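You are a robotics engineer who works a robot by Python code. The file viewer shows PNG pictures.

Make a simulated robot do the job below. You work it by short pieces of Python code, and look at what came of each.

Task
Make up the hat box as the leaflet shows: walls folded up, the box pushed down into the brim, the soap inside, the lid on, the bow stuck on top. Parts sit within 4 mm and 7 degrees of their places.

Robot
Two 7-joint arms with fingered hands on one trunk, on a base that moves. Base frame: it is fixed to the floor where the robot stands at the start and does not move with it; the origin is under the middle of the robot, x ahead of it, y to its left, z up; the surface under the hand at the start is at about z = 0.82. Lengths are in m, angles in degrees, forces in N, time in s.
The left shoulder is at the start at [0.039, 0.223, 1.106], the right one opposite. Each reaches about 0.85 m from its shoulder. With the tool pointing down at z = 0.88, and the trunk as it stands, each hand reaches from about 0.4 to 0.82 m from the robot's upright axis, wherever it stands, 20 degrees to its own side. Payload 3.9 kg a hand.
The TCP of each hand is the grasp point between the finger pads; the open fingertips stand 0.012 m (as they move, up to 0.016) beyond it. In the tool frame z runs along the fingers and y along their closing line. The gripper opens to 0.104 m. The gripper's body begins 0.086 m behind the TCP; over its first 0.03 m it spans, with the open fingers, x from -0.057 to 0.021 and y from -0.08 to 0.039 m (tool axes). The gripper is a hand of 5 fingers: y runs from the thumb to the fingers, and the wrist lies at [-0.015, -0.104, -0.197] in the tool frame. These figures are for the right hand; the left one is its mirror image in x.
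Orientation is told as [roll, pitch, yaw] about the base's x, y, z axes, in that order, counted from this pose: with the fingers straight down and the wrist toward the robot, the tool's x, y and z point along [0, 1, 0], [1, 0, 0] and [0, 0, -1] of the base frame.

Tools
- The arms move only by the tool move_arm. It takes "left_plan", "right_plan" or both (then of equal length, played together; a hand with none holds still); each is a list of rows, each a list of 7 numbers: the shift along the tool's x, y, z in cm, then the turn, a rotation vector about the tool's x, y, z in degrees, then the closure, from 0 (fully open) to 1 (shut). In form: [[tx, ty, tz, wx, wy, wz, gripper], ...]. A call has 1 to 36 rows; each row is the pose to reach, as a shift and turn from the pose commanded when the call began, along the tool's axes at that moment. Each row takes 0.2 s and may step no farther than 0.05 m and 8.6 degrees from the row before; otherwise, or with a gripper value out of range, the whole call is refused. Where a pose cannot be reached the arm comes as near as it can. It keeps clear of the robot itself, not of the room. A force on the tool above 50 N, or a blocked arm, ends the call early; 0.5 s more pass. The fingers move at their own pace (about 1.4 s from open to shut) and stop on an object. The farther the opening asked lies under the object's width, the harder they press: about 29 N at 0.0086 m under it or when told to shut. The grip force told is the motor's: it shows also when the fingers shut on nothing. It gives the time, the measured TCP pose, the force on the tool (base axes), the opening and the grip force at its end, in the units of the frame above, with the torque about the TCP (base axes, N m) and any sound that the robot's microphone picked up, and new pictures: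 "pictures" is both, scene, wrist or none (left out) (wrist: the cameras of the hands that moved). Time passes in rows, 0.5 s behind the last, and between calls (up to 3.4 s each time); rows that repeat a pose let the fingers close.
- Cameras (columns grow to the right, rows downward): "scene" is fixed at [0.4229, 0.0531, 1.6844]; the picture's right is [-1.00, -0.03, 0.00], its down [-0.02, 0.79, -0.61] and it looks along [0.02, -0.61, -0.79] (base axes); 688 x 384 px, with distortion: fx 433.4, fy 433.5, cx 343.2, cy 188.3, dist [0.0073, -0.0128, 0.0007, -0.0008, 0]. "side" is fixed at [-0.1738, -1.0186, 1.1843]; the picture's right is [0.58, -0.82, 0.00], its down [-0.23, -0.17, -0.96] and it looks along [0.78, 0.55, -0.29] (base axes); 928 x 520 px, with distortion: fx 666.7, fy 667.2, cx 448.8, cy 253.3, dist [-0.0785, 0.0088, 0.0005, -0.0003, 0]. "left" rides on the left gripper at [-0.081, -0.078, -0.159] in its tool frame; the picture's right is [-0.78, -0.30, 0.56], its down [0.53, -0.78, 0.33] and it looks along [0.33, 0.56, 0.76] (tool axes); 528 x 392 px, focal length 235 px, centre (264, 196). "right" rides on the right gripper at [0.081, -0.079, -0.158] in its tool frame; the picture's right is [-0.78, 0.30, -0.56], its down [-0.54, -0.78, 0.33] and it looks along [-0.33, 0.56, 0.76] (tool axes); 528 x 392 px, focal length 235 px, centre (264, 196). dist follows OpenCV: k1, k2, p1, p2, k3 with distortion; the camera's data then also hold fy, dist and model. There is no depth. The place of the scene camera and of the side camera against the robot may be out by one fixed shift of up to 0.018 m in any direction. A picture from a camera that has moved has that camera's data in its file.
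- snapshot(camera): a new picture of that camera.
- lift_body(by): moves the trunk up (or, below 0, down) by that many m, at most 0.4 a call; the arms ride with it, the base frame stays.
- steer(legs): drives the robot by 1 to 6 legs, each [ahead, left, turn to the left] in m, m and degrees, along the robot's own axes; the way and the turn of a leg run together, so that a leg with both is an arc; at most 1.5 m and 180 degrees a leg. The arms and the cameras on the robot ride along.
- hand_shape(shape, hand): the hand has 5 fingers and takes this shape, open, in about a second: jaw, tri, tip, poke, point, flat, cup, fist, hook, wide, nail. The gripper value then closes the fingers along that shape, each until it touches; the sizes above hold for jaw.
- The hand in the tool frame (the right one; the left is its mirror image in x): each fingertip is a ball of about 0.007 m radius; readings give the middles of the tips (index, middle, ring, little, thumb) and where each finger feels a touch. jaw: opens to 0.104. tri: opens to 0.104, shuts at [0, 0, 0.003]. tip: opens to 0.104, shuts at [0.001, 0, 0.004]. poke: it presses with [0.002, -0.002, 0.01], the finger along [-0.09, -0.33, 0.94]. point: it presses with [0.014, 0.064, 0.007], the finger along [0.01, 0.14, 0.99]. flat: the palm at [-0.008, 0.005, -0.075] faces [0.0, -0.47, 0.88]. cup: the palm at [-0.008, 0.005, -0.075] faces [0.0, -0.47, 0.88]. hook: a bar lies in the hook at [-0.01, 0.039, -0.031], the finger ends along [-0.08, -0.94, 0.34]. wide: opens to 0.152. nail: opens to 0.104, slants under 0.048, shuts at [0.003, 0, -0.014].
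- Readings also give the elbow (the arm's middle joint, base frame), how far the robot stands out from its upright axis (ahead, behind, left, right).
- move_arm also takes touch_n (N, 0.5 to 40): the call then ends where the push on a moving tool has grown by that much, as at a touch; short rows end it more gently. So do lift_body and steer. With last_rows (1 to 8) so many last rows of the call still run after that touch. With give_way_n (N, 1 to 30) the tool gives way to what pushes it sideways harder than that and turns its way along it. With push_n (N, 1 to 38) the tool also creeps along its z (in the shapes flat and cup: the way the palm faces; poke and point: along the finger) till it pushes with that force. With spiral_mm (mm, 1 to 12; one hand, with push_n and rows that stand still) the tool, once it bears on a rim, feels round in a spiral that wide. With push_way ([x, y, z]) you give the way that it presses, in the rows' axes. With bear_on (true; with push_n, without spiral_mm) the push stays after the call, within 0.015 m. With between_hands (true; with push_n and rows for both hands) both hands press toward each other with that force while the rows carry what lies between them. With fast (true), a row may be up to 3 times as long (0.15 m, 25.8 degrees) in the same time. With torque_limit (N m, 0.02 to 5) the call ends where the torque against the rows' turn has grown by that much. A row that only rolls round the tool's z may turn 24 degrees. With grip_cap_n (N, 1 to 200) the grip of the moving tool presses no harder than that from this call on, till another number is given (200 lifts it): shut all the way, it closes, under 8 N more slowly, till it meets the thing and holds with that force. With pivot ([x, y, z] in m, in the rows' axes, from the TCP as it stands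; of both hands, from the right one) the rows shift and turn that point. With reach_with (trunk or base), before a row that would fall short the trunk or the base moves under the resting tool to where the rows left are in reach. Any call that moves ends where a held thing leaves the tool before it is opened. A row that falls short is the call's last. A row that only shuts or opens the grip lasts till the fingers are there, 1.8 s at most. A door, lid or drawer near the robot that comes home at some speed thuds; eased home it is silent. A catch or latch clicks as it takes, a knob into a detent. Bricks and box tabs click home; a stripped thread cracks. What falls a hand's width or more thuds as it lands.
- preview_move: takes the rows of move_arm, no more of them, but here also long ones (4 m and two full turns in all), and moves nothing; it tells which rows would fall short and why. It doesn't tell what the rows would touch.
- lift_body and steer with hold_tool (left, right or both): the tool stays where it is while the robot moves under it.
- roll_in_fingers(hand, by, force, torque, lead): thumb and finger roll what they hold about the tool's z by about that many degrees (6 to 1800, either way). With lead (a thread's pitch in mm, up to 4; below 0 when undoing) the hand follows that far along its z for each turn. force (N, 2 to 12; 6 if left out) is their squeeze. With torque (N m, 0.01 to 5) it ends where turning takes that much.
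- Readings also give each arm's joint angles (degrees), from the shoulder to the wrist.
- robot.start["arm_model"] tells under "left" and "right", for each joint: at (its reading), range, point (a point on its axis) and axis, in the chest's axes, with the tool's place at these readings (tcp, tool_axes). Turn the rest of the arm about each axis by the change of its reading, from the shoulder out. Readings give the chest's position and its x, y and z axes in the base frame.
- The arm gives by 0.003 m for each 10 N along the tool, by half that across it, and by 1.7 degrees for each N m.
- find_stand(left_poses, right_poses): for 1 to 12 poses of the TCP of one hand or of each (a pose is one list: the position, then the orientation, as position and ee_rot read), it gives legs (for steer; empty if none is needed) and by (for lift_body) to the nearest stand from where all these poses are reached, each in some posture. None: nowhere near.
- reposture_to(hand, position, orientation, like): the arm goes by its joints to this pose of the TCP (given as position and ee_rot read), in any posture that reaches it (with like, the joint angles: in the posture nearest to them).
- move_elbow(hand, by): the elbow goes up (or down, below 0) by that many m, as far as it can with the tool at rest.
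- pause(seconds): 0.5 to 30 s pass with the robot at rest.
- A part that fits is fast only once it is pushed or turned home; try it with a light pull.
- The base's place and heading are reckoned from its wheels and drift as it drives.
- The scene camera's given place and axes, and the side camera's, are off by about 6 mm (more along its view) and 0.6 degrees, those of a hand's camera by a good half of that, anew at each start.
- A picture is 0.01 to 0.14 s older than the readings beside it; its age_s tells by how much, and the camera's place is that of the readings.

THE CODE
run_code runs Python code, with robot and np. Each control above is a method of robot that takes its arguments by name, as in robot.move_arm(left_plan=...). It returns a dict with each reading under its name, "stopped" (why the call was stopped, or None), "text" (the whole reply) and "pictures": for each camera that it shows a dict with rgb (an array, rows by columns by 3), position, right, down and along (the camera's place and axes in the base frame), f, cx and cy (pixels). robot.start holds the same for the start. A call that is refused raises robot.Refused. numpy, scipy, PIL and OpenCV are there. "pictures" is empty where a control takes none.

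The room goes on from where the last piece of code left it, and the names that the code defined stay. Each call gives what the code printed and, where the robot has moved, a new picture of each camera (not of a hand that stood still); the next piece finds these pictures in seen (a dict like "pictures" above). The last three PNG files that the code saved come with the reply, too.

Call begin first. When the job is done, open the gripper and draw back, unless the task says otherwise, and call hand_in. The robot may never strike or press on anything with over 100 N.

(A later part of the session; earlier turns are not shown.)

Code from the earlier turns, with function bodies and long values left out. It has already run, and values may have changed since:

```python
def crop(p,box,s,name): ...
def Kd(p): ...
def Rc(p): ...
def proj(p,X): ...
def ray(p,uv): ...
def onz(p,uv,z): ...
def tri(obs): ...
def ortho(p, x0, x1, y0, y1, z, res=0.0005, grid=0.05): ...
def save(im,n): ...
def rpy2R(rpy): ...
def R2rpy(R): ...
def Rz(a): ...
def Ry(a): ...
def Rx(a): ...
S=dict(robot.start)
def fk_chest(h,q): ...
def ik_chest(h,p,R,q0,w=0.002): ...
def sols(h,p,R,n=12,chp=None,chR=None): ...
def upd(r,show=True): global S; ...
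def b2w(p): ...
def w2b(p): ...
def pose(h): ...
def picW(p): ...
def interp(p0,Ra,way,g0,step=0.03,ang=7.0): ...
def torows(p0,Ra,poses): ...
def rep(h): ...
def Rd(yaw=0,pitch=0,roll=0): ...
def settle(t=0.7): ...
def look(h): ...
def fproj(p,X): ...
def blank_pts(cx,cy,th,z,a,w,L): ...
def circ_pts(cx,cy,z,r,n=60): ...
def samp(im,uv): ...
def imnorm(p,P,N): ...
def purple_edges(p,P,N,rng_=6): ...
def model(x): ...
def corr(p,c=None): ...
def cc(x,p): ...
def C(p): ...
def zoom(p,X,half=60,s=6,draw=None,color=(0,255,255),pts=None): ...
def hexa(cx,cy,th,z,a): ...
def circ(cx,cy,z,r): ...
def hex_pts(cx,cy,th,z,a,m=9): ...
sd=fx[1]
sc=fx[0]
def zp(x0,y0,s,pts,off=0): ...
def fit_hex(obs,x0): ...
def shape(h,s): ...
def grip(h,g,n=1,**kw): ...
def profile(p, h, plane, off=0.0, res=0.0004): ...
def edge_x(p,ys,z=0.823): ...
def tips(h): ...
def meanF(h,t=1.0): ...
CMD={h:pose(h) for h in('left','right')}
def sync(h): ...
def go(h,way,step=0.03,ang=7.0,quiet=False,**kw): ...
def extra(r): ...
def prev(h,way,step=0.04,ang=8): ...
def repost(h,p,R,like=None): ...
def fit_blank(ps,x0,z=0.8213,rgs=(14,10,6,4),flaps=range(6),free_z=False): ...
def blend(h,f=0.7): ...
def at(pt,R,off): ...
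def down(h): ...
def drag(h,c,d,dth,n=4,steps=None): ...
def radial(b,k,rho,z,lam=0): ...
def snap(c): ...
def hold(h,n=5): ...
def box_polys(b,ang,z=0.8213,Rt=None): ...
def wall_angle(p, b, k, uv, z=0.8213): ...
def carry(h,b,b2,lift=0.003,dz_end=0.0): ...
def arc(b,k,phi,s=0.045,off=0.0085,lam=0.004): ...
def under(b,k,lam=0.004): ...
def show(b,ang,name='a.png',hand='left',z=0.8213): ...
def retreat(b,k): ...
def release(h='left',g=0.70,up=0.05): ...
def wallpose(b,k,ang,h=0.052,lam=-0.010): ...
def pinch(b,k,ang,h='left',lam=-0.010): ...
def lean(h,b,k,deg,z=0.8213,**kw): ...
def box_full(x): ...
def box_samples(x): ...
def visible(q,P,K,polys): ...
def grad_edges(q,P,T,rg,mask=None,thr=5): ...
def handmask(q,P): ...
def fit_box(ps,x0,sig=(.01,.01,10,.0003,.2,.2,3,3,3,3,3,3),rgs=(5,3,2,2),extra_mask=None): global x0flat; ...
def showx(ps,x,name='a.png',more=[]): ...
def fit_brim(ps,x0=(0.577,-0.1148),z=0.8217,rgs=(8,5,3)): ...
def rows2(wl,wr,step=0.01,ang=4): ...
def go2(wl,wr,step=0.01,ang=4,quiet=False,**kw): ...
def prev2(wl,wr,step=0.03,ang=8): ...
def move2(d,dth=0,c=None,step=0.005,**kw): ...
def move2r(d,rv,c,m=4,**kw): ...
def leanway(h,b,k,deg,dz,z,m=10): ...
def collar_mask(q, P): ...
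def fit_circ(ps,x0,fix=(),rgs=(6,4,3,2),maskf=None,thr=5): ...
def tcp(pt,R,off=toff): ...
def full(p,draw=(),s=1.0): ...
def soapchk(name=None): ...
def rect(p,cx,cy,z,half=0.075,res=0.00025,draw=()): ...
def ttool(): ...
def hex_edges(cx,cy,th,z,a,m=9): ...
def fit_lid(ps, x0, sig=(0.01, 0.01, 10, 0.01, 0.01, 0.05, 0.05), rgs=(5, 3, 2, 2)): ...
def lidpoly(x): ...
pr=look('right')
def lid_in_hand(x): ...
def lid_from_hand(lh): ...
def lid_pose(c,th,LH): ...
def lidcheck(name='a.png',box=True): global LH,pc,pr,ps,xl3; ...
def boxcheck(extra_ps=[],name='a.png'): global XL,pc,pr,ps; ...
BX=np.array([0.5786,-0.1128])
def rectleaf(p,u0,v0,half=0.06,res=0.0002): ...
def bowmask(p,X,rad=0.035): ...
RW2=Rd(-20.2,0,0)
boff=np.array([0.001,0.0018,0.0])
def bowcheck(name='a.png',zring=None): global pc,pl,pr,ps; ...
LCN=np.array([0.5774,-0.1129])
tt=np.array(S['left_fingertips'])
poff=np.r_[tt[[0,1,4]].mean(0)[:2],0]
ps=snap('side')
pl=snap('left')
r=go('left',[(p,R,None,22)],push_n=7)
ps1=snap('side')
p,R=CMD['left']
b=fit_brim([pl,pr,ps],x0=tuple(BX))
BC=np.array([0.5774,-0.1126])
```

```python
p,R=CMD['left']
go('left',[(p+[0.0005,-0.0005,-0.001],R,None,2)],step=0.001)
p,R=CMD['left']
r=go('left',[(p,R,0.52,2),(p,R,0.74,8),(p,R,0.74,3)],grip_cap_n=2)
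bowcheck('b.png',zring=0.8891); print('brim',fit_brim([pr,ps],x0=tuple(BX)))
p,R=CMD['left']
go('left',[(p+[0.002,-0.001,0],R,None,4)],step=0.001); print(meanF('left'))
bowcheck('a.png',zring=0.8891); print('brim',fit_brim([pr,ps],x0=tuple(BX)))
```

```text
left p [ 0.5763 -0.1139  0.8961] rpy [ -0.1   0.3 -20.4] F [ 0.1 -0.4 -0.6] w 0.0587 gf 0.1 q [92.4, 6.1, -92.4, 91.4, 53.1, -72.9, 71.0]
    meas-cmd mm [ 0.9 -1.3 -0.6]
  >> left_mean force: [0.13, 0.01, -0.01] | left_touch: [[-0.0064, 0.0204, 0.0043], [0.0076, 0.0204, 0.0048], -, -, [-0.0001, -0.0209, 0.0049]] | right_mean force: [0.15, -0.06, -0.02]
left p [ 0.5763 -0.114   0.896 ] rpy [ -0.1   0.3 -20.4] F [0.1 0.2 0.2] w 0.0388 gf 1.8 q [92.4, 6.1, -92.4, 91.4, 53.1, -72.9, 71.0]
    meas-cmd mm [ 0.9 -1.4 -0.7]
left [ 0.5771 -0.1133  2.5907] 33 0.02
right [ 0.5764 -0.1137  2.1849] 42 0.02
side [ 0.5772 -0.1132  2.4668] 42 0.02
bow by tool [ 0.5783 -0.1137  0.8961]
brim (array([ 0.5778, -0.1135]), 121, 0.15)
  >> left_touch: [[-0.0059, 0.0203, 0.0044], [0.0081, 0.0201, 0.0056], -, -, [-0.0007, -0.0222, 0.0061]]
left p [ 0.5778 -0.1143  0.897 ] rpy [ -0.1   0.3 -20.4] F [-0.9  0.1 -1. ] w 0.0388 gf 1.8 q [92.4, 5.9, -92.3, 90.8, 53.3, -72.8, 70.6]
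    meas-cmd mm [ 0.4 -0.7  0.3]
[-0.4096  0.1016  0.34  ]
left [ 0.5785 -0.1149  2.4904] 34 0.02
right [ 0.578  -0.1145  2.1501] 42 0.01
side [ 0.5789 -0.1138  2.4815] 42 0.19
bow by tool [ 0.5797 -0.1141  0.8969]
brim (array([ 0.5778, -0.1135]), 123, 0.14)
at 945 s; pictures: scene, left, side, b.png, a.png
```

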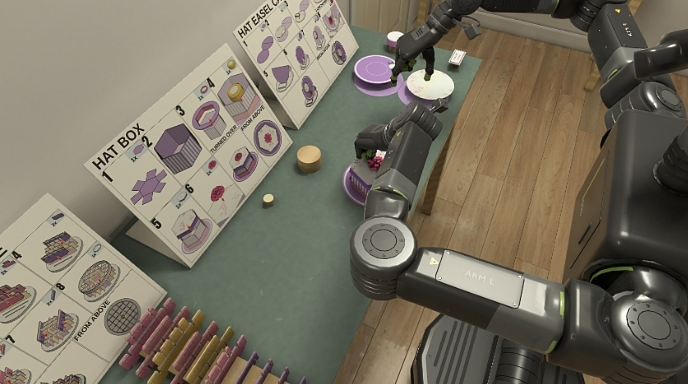

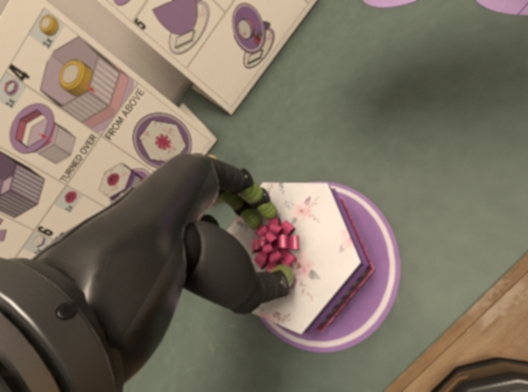

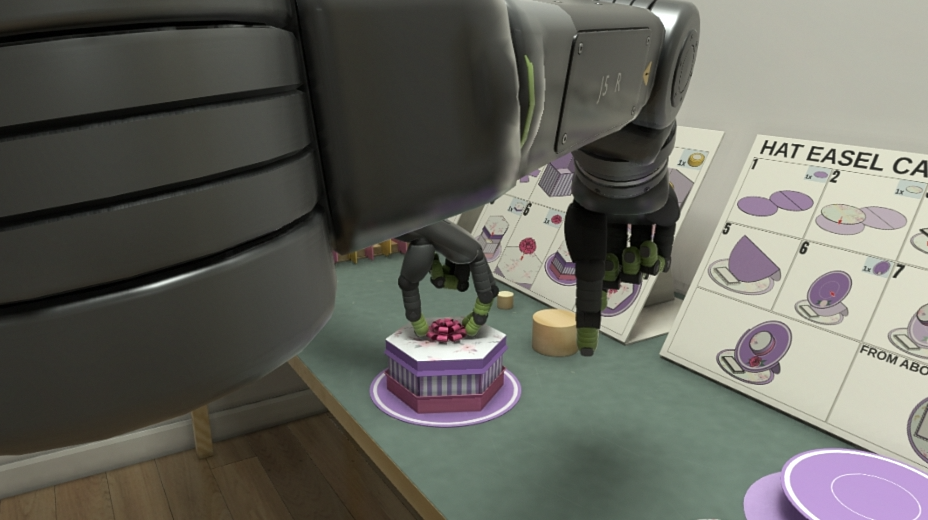

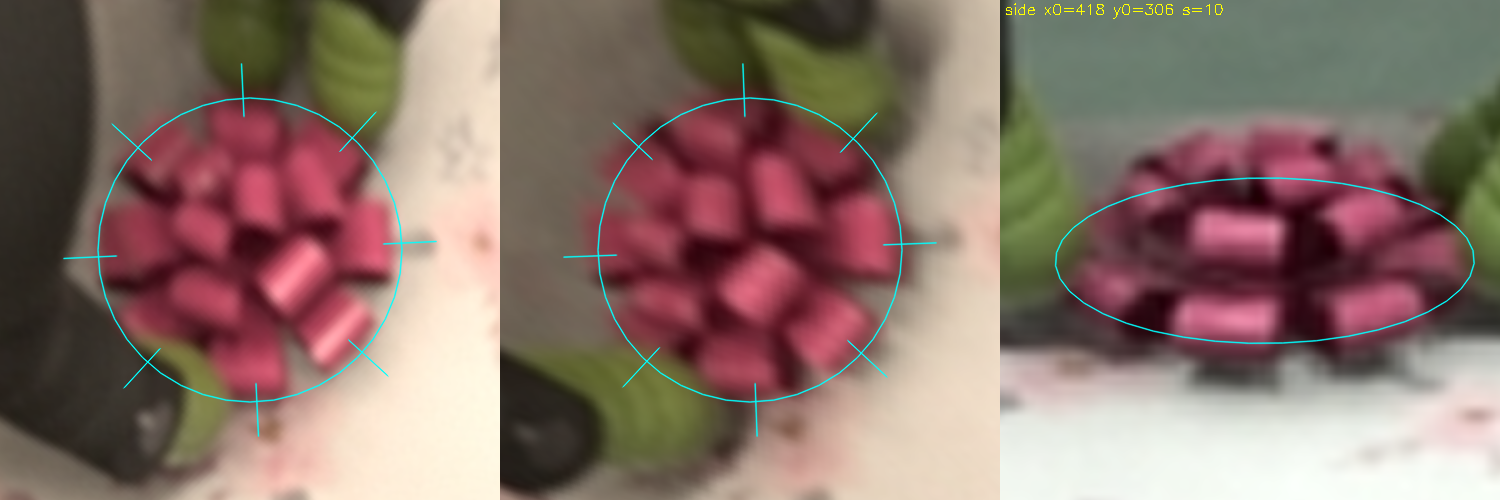

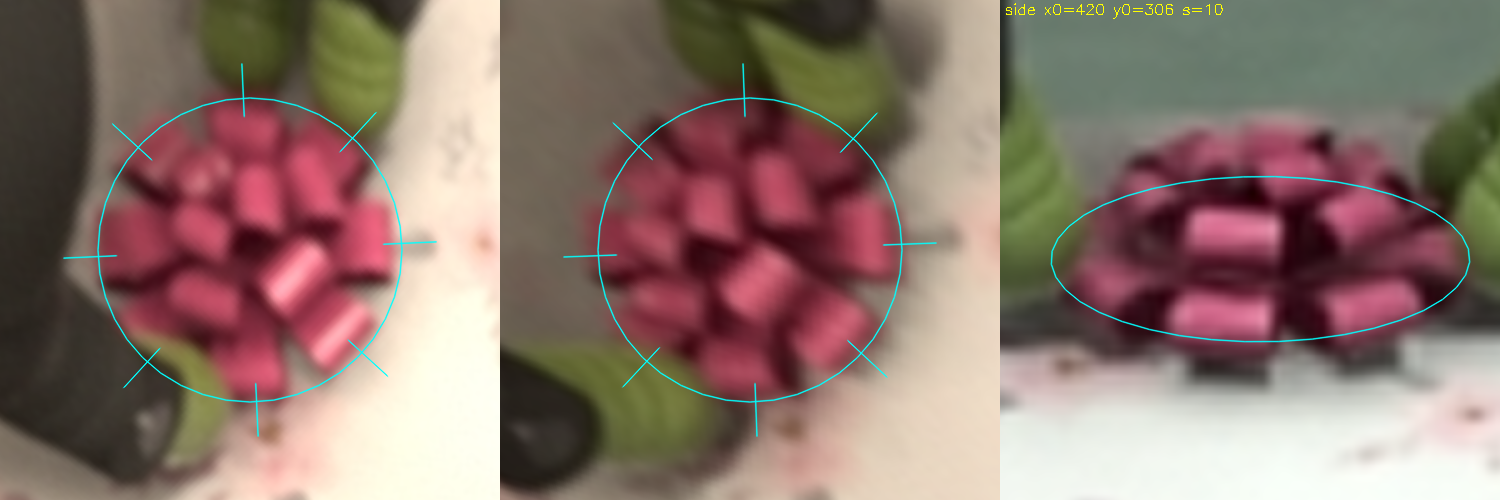

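```python
p,R=CMD['left']
go('left',[(p+[0,0,0.001],R,None,3)],step=0.001); print(meanF('left',2.0))
bowcheck('a.png',zring=0.8891)
x,n,m=fit_lid([pl,pr,ps],[*LCN,2.3,0.8826,0.0575,0,0],sig=(.01,.01,10,.005,.0001,3,3)); print(np.round(x,4),n,m)
```

```text
>> left_touch: [[-0.0067, 0.0203, 0.005], [0.0084, 0.0211, 0.0053], -, -, [-0.0001, -0.0218, 0.0054]]
left p [ 0.5776 -0.1143  0.8977] rpy [ -0.1   0.3 -20.4] F [0.3 0.2 0.4] w 0.0388 gf 2.3 q [92.5, 5.9, -92.3, 90.9, 53.3, -72.9, 70.7]
    meas-cmd mm [ 0.2 -0.7 -0. ]
[ 0.0652  0.1567 -0.02  ]
left [ 0.5779 -0.115   2.2662] 32 0.2
right [ 0.578  -0.1143  2.4687] 41 0.23
side [ 0.5785 -0.1135  2.8874] 39 0.24
bow by tool [ 0.5797 -0.1141  0.8978]
[ 0.5777 -0.115   2.3291  0.8836  0.0575  0.0864 -0.6756] 115 0.23
at 948 s; pictures: scene, side, a.png
```

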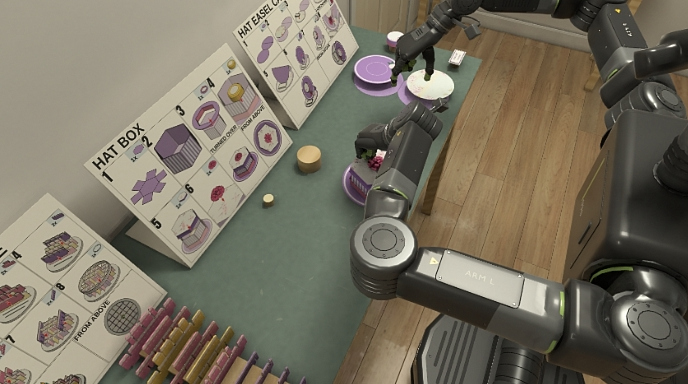

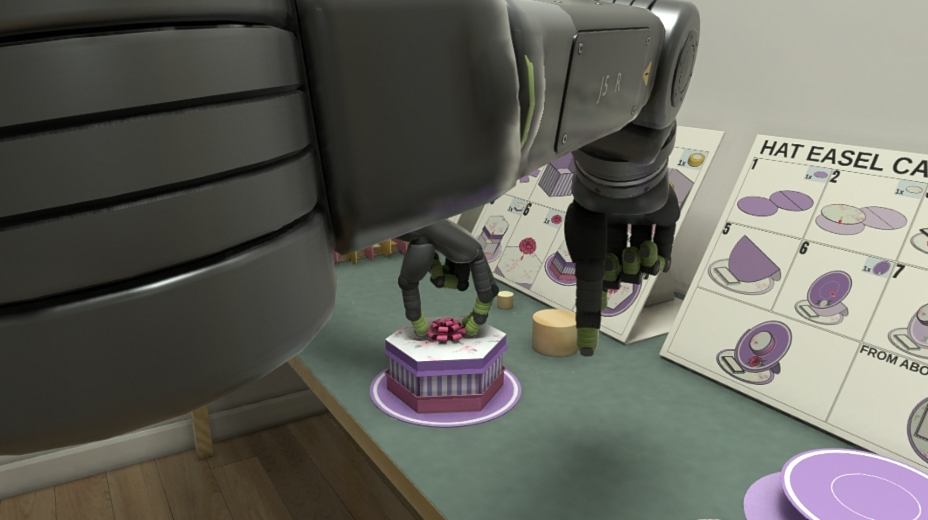

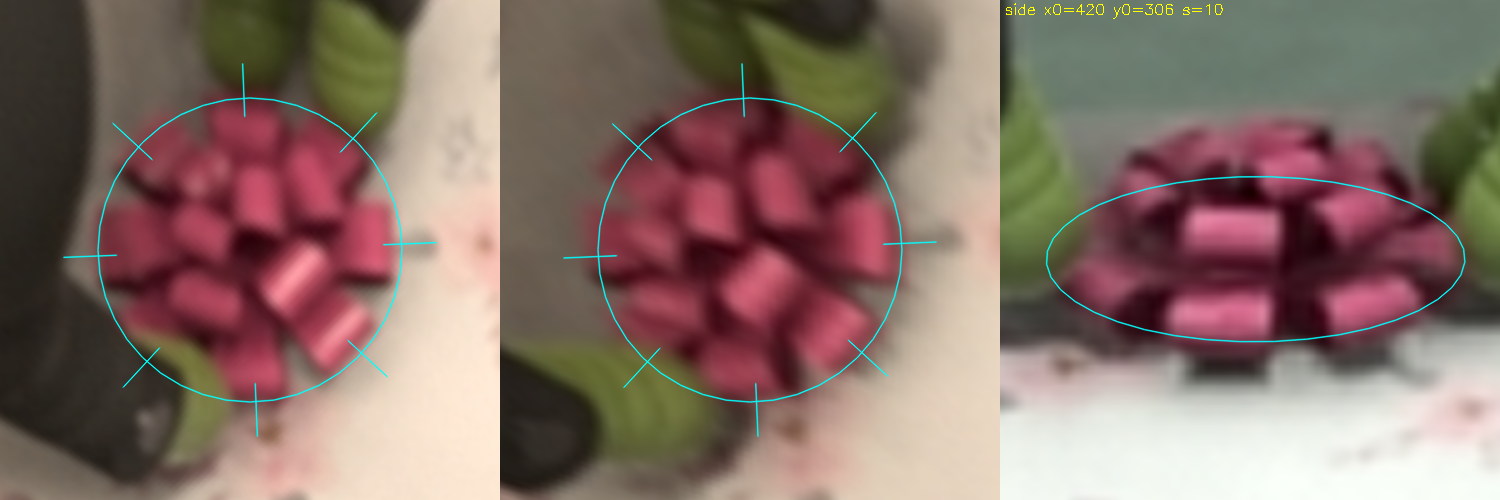

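```python
p,R=CMD['left']
go('left',[(p+[-0.0006,0.0008,-0.002],R,None,4)],step=0.001); print(meanF('left'))
p,R=CMD['left']
go('left',[(p,R,0.62,2),(p,R,0.45,6)]); blend('left'); p,R=CMD['left']
go('left',[(p+[0,0,0.035],R)],step=0.004)
grip('left',0.97,n=4,grip_cap_n=10); blend('left')
BC=np.array([0.5776,-0.1127])
go('left',[(tcp([*BC,0.917],RW2,poff),RW2)],step=0.003); blend('left')
p,R=CMD['left']
r=go('left',[(p,R,None,10)],push_n=3)
p,R=CMD['left']
r=go('left',[(p,R,None,16)],push_n=6)
sync('left'); p,R=CMD['left']
go('left',[(p+[0,0,0.012],R)],step=0.002); go('left',[(p+[0.02,0.02,0.05],R)],step=0.008); blend('left',1.0)
bowcheck(zring=0.8891)
x,n,m=fit_lid([pl,pr,ps],[*LCN,2.3,0.8826,0.0575,0,0],sig=(.01,.01,10,.005,.0001,3,3)); print(np.round(x,4),n,m)
print([fit_brim([p],x0=tuple(BX))[0] for p in(pl,pr,ps)])
```

```text
>> left_touch: [[-0.0063, 0.0207, 0.0052], [0.0081, 0.0218, 0.0048], -, -, [-0.0005, -0.0215, 0.006]]
left p [ 0.5761 -0.1147  0.895 ] rpy [ -0.1   0.2 -20.4] F [-0.4  0.4  2.3] w 0.0388 gf 2.2 q [92.3, 6.0, -92.4, 91.3, 53.0, -73.0, 71.0]
    meas-cmd mm [-0.7 -1.9 -0.7]
[-0.1001 -0.0196  2.47  ]
  >> left_mean force: [-0.15, -0.09, 0.65] | right_mean force: [-0.12, 0.18, 0.23]
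left p [ 0.5766 -0.1137  0.8933] rpy [ -0.1   0.3 -20.4] F [ 0.6 -0.3  0.2] w 0.0562 gf 0.0 q [92.2, 6.0, -92.4, 91.2, 53.0, -72.9, 70.9]
    meas-cmd mm [-0.2 -1.  -2.4]
left p [ 0.5772 -0.1125  0.9309] rpy [ -0.1   0.2 -20.4] F [-0.6 -0.3 -0.2] w 0.0565 gf 0.0 q [96.0, 6.3, -90.2, 91.6, 57.1, -74.9, 69.4]
    meas-cmd mm [0.5 1.  1.9]
  >> left_mean force: [0.02, 0.13, -0.01] | right_mean force: [0.12, -0.21, 0.02]
left p [ 0.5767 -0.1125  0.9154] rpy [  0.   -0.1 -20.1] F [-0.5 -0.2 -0.7] w 0.003 gf 0.0 q [94.6, 6.4, -91.2, 92.1, 55.0, -74.4, 70.8]
    meas-cmd mm [ 0.6 -0.2 -1.6]
  >> left_mean force: [0.4, 0.16, 1.7] | left_touch: [[-0.0055, 0.0107, 0.0118], [0.0037, 0.0062, 0.011], -, -, -] | right_mean force: [-0.12, 0.05, 0.04]
left p [ 0.5772 -0.1123  0.9102] rpy [  0.   -0.2 -20.1] F [1.4 0.7 3.2] w 0.0033 gf 0.0 q [93.9, 6.4, -91.6, 92.1, 54.2, -74.0, 71.0]
    meas-cmd mm [0.7 0.1 0. ]
  >> left_mean force: [0.47, -0.28, 5.68] | left_touch: [-, [0.0048, 0.006, 0.011], -, -, -] | right_mean force: [0.1, -0.01, 0.04]
left p [ 0.5758 -0.1127  0.9111] rpy [ -0.   -0.5 -20.2] F [-0.1 -0.2  6.9] w 0.0031 gf 0.1 q [93.9, 6.4, -91.6, 92.1, 53.8, -73.9, 71.2]
    meas-cmd mm [-0.7 -0.3 -0. ]
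left p [ 0.5774 -0.1125  0.9192] rpy [  0.   -0.2 -20.1] F [-1.   0.   0.5] w 0.0037 gf 0.1 q [94.6, 6.4, -90.7, 92.3, 54.9, -74.8, 70.7]
    meas-cmd mm [ 1.7  0.1 -3.9]
left p [ 0.597  -0.0927  0.957 ] rpy [  0.   -0.3 -20.1] F [-0.9 -0.3 -0.4] w 0.0037 gf 0.0 q [97.4, 9.1, -87.4, 90.7, 59.2, -75.6, 65.1]
    meas-cmd mm [ 1.3  0.  -4.1]
left [ 0.5768 -0.1134  2.5221] 49 0.01
right [ 0.5761 -0.1133  2.2603] 54 0.04
side [ 0.5767 -0.1132  2.2299] 54 0.01
bow by tool [ 0.598  -0.0934  0.9571]
[ 0.5766 -0.1134  2.4049  0.8827  0.0575  0.1379  0.0608] 157 0.23
[array([ 0.5783, -0.1133]), array([ 0.5773, -0.1135]), array([ 0.5781, -0.1135])]
at 971 s; pictures: scene, left, side, a.png
```

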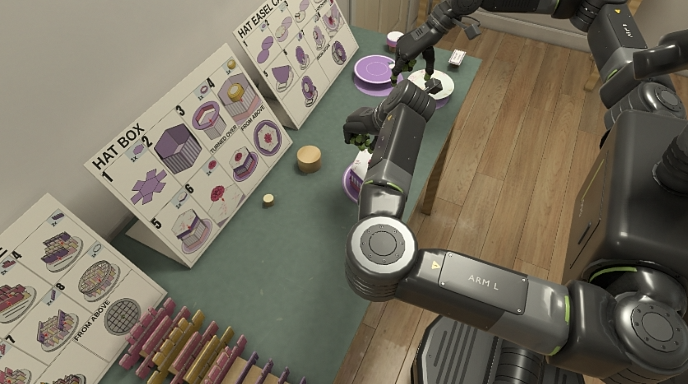

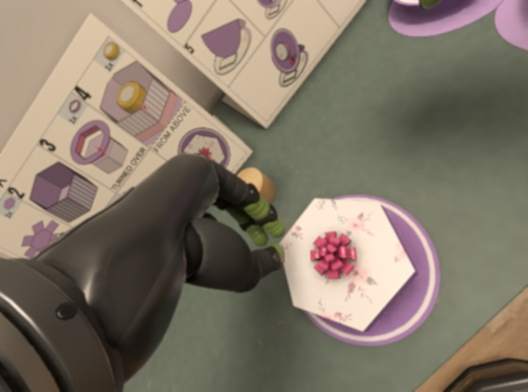

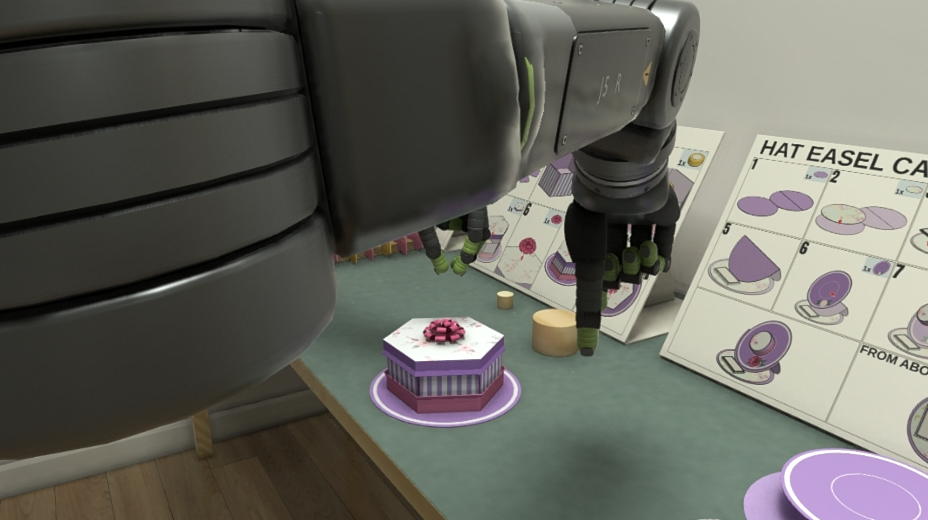

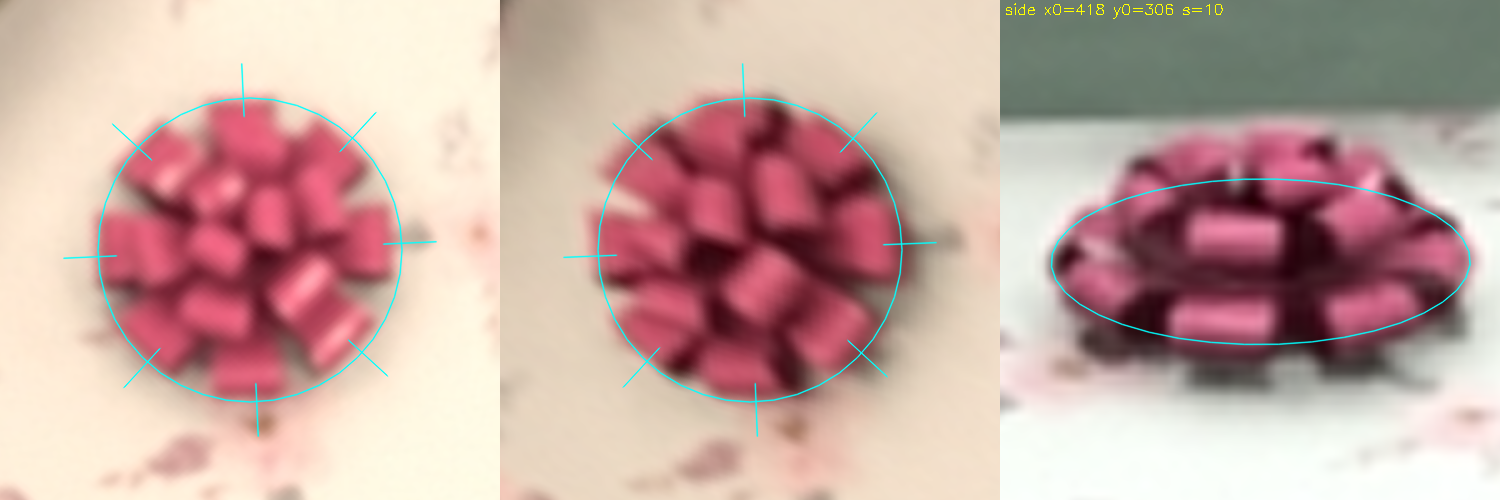

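```python
go('left',[((0.66,0.03,0.98),Rd(-45,0,0))],step=0.015)
RV_=Rd(-95,0,0)
prev('left',[((0.745,0.08,0.96),RV_),((0.745,0.10,0.90),RV_)])
```

```text
left p [0.6609 0.0293 0.9788] rpy [  0.2   0.  -45. ] F [-0.2 -0.7  0.7] w 0.0037 gf 0.0 q [95.3, 26.5, -81.2, 82.5, 81.9, -62.7, 12.2]
    meas-cmd mm [ 0.9 -0.7 -1.2]
left hand would fall short: row 6, 7, 8, 9 (row 6: the arm is stretched; short by 0.003 m and 1.0 degrees; the last pose is in reach with the trunk moved by -0.1 m; with reach_with the robot looks for a place from which the rows are in reach)
left fingertips at the last pose, as now bent (base frame): [[0.593, -0.488, 0.896], [0.608, -0.497, 0.896], [0.631, -0.49, 0.956], [0.641, -0.494, 0.962], [0.61, -0.476, 0.897]]
at 973 s; pictures: scene, left, side
```

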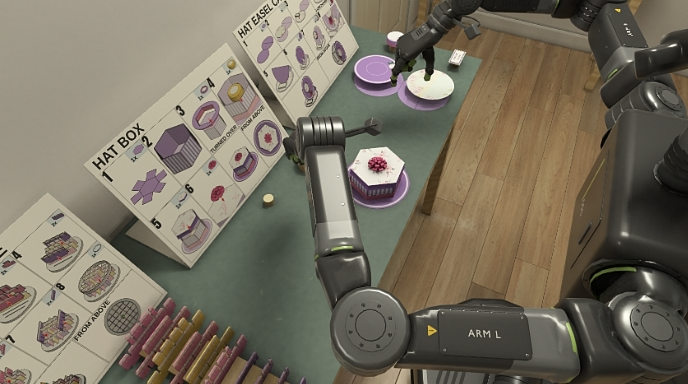

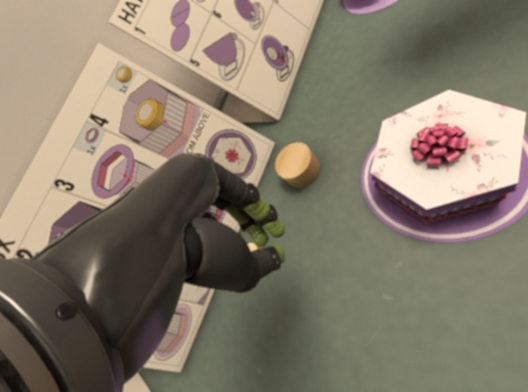

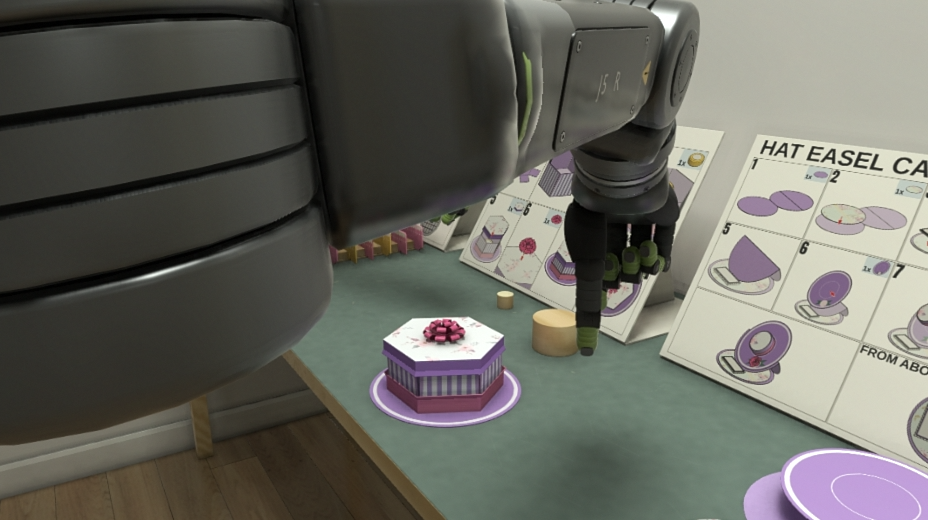

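```python
RV_=Rd(-70,0,0)
prev('left',[((0.68,0.08,0.96),RV_),((0.68,0.10,0.91),RV_)])
go('left',[((0.68,0.08,0.96),RV_),((0.68,0.10,0.91),RV_)],step=0.012); plv=look('left')
go('left',[((0.66,0.12,0.99),Rd(-55,0,0)),((0.54,0.22,1.03),Rd(-25,0,0))],step=0.015)
grip('left',0.0,n=2,grip_cap_n=200)
sync('right'); go('right',[((0.54,-0.31,1.04),Rd(30,0,0))],step=0.012); grip('right',0.0,n=2,grip_cap_n=200)
settle(3.0)
pl=snap('left'); pr=snap('right'); ps=snap('side'); pc=snap('scene')
P=[plv,pr,ps,pc]
x,n,m=fit_lid(P,[*LCN,2.3,0.8826,0.0575,0,0],sig=(.01,.01,10,.005,.0001,3,3)); print('lid',np.round(x,4),n,m)
b=fit_brim(P,x0=tuple(BX)); print('brim',b,np.round((x[:2]-b[0])*1000,1))
cc=np.array([*BX,0.86])
save(np.hstack([zoom(ps,cc,83.34,3.6)[:600,:600],zoom(plv,cc,100,3),zoom(pc,cc,42.86,7)[:600,:600]]),'a.png')
save(np.vstack([sc['rgb'],pc['rgb']]),'b.png'); save(np.vstack([sd['rgb'],ps['rgb']]),'c.png')
```

```text
every row is in reach
left fingertips at the last pose, as now bent (base frame): [[0.536, -0.468, 0.907], [0.552, -0.47, 0.907], [0.57, -0.454, 0.966], [0.581, -0.454, 0.972], [0.545, -0.45, 0.908]]
left p [0.6795 0.1019 0.9107] rpy [ -0.1   0.  -70.1] F [ 0.4  0.8 -0.4] w 0.0037 gf 0.1 q [85.1, 29.6, -75.3, 67.6, 100.2, -65.5, -37.4]
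    meas-cmd mm [-0.5  1.9  0.7]
left p [0.5386 0.223  1.0302] rpy [  0.1  -0.1 -24.9] F [0.2 0.6 0.6] w 0.0037 gf 0.0 q [100.6, 64.1, -76.3, 118.1, 82.7, -73.4, 31.1]
    meas-cmd mm [-1.4  3.   0.2]
  >> left_mean force: [0.13, 0.01, -0.07] | right_mean force: [-0.09, 0.0, -0.01]
right p [ 0.5403 -0.3118  1.041 ] rpy [ 0.2  0.  30.1] F [-0.2 -0.2  0.4] w 0.0747 gf 0.1 q [119.4, 74.8, -98.8, 109.7, 97.8, -65.3, 6.1]
    meas-cmd mm [ 0.3 -1.8  1. ]
  >> left_mean force: [0.05, -0.04, 0.09] | right_mean force: [0.0, -0.01, 0.02]
lid [ 0.5763 -0.1136  2.1814  0.883   0.0576 -0.0077  0.0756] 196 0.25
brim (array([ 0.5781, -0.1135]), 208, 0.27) [-1.8 -0.1]
at 996 s; pictures: scene, right, left, side, a.png, b.png, c.png
```

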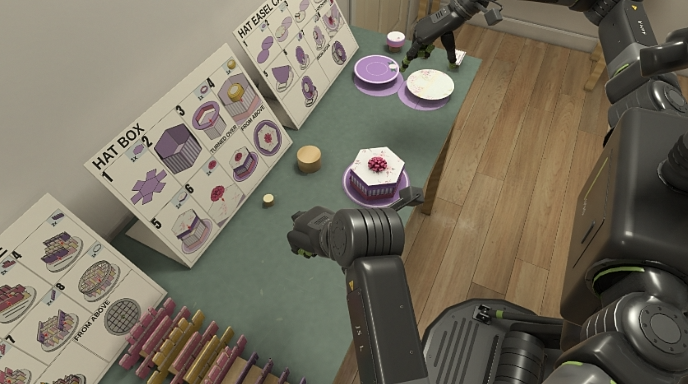

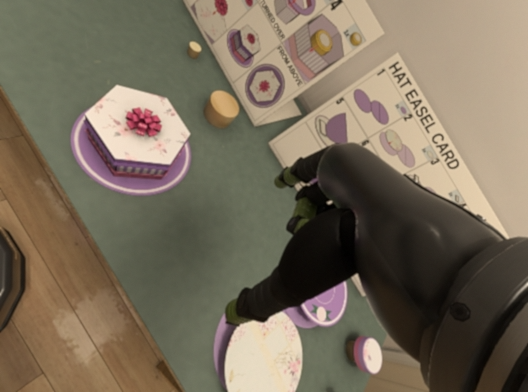

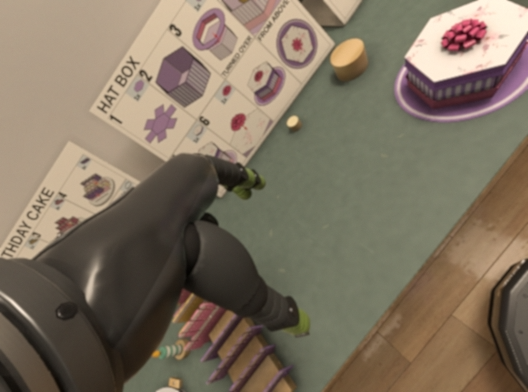

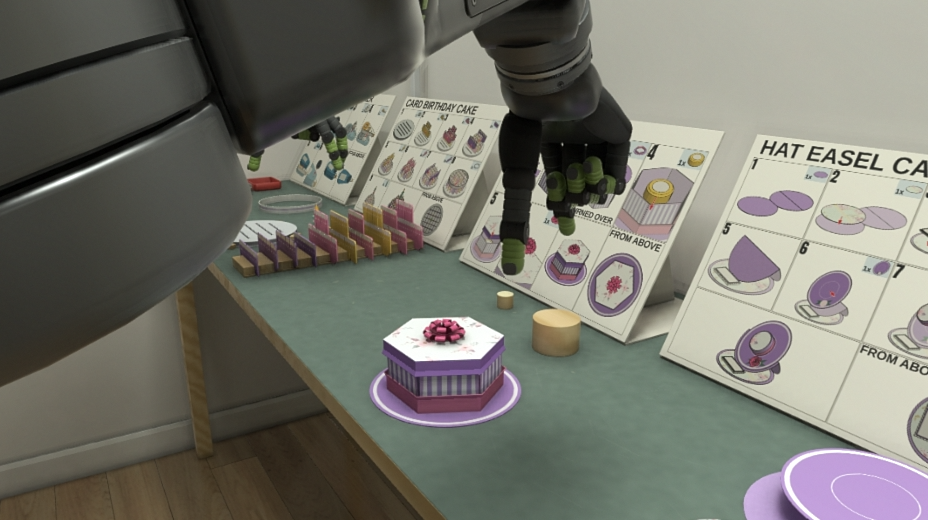

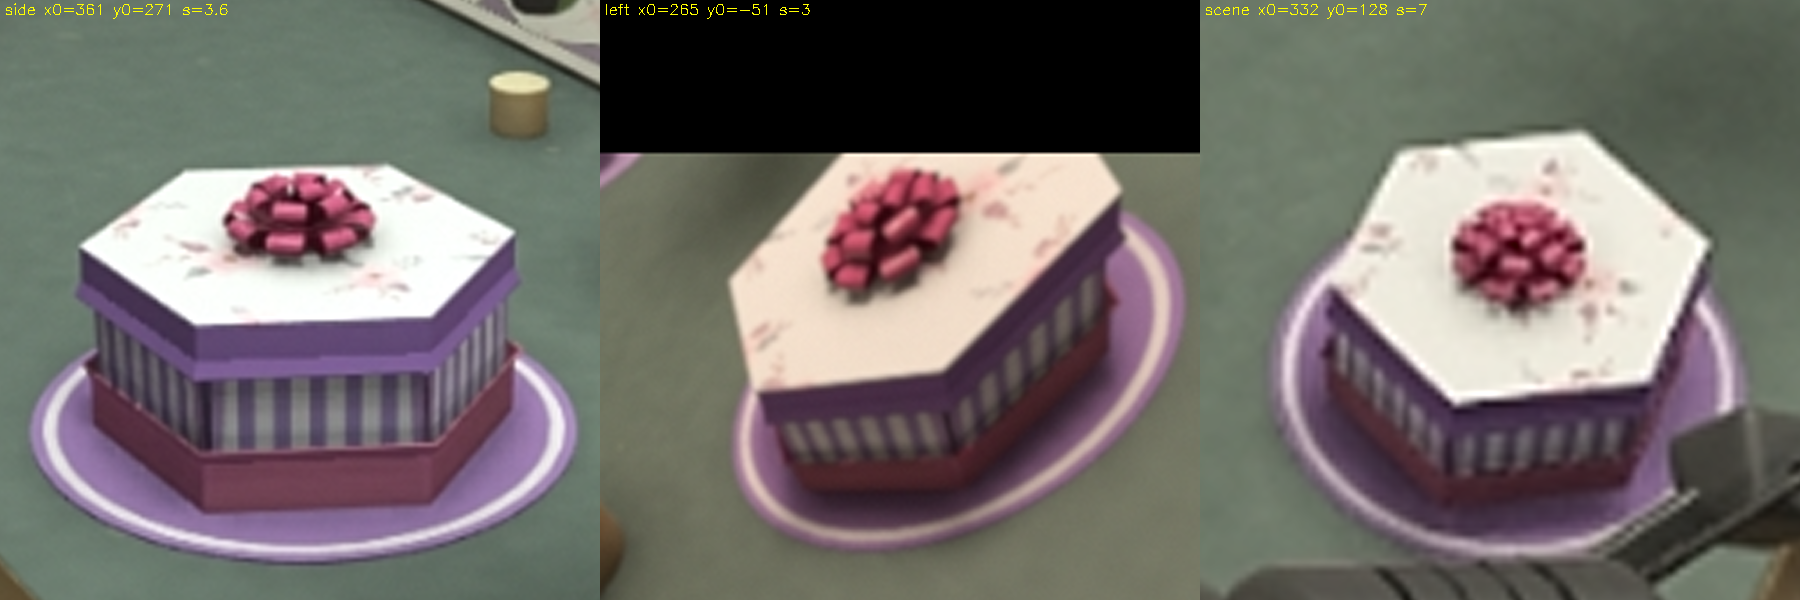

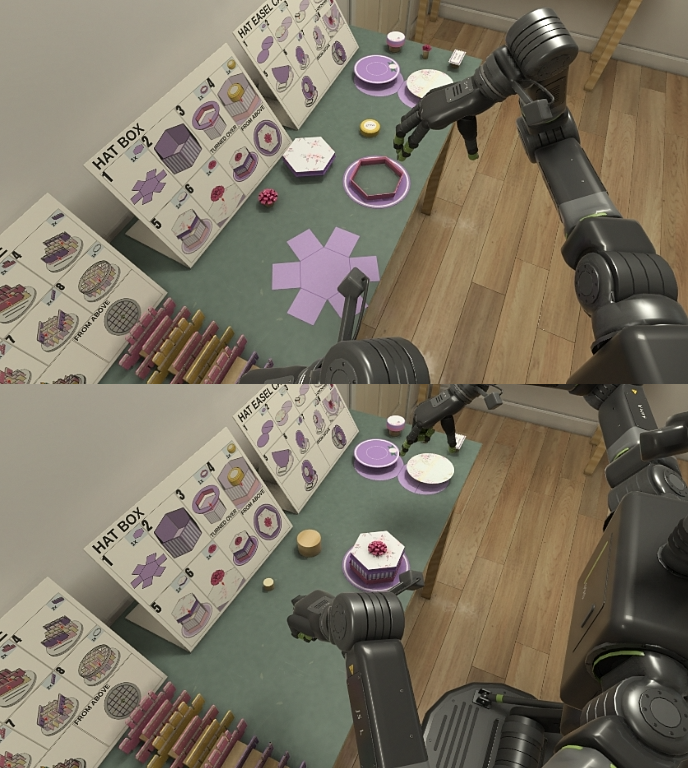

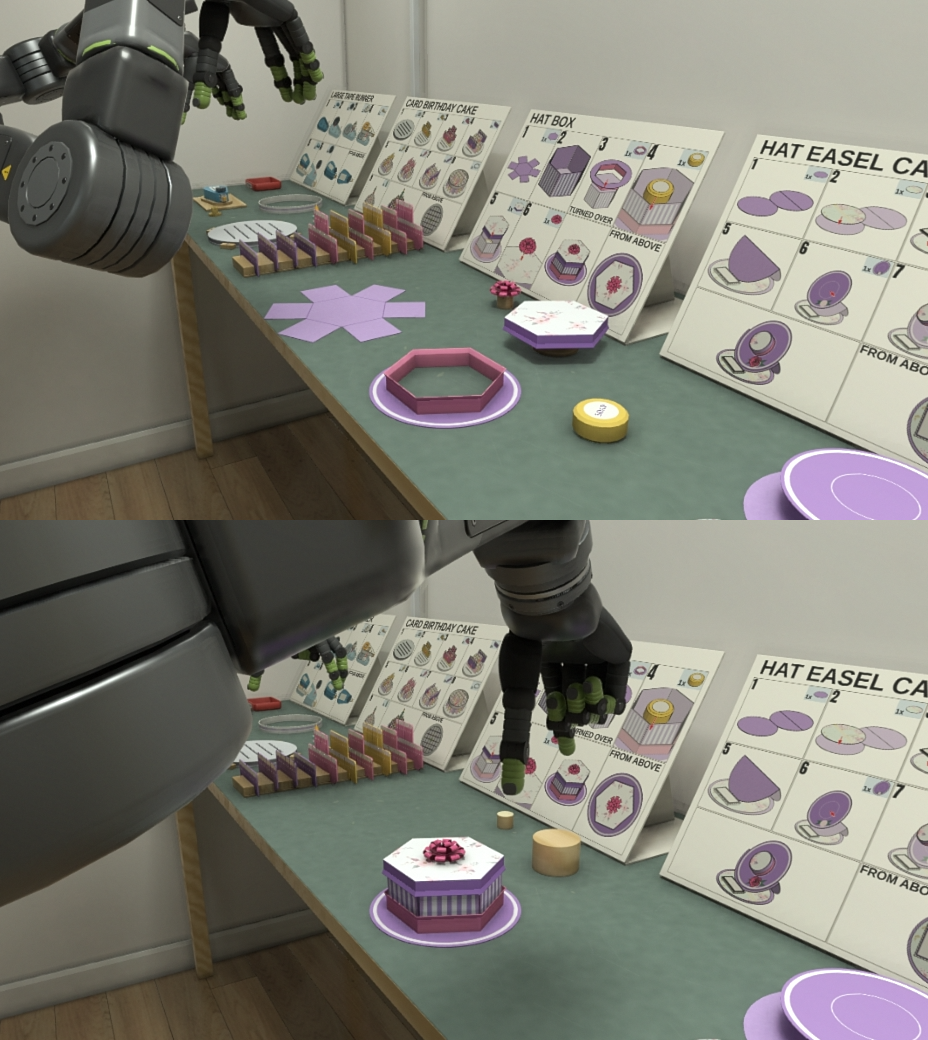

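```python
def sidefit():
    out=[]
    for cam in('side','scene'):
        p=snap(cam); a=fit_lid([p],[0.5768,-0.1133,2.3,0.8826,0.0575,0,0],sig=(.01,.01,10,.0001,.0001,.05,.05),rgs=(4,3,2))[0]; b=fit_brim([p],x0=tuple(BX))[0]; out.append((cam,np.round((a[:2]-b)*1000,1),round(a[2],1)))
    return out
print(sidefit()); settle(20.0); print(sidefit())
```

```text
[('side', array([-1.4,  0.2]), np.float64(2.3)), ('scene', array([-1.9, -0.7]), np.float64(2.1))]
[('side', array([-1.4,  0.2]), np.float64(2.3)), ('scene', array([-2. , -0.7]), np.float64(2.1))]
at 1019 s; pictures: scene, side
```

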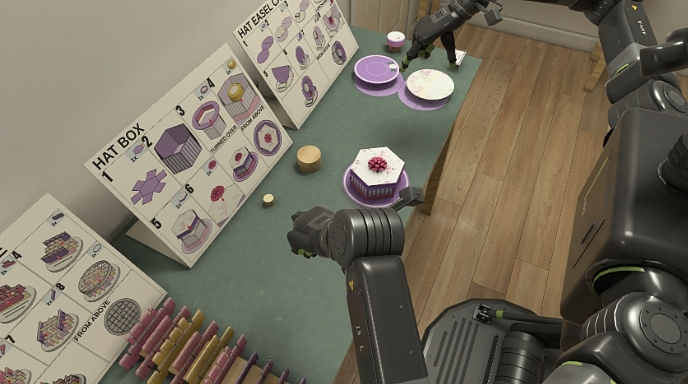

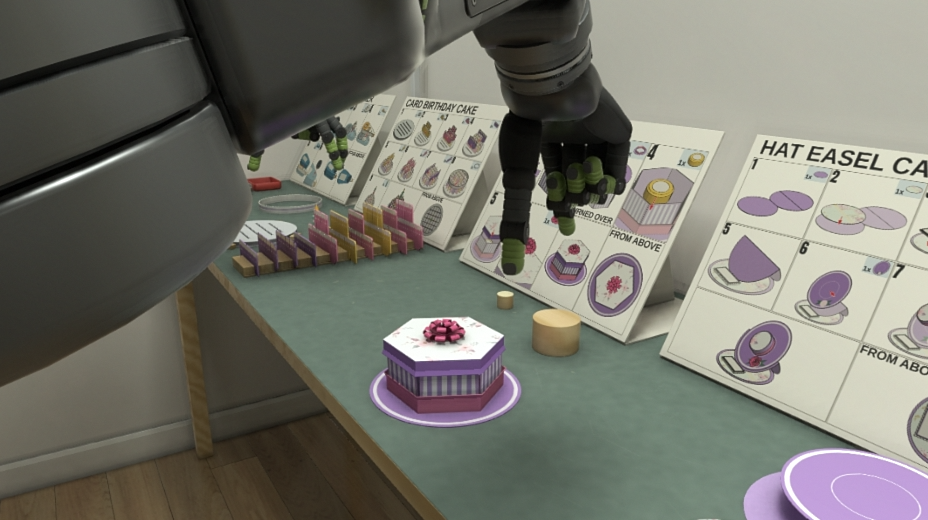

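Request:
hand_in()

```text
Handed in.
```

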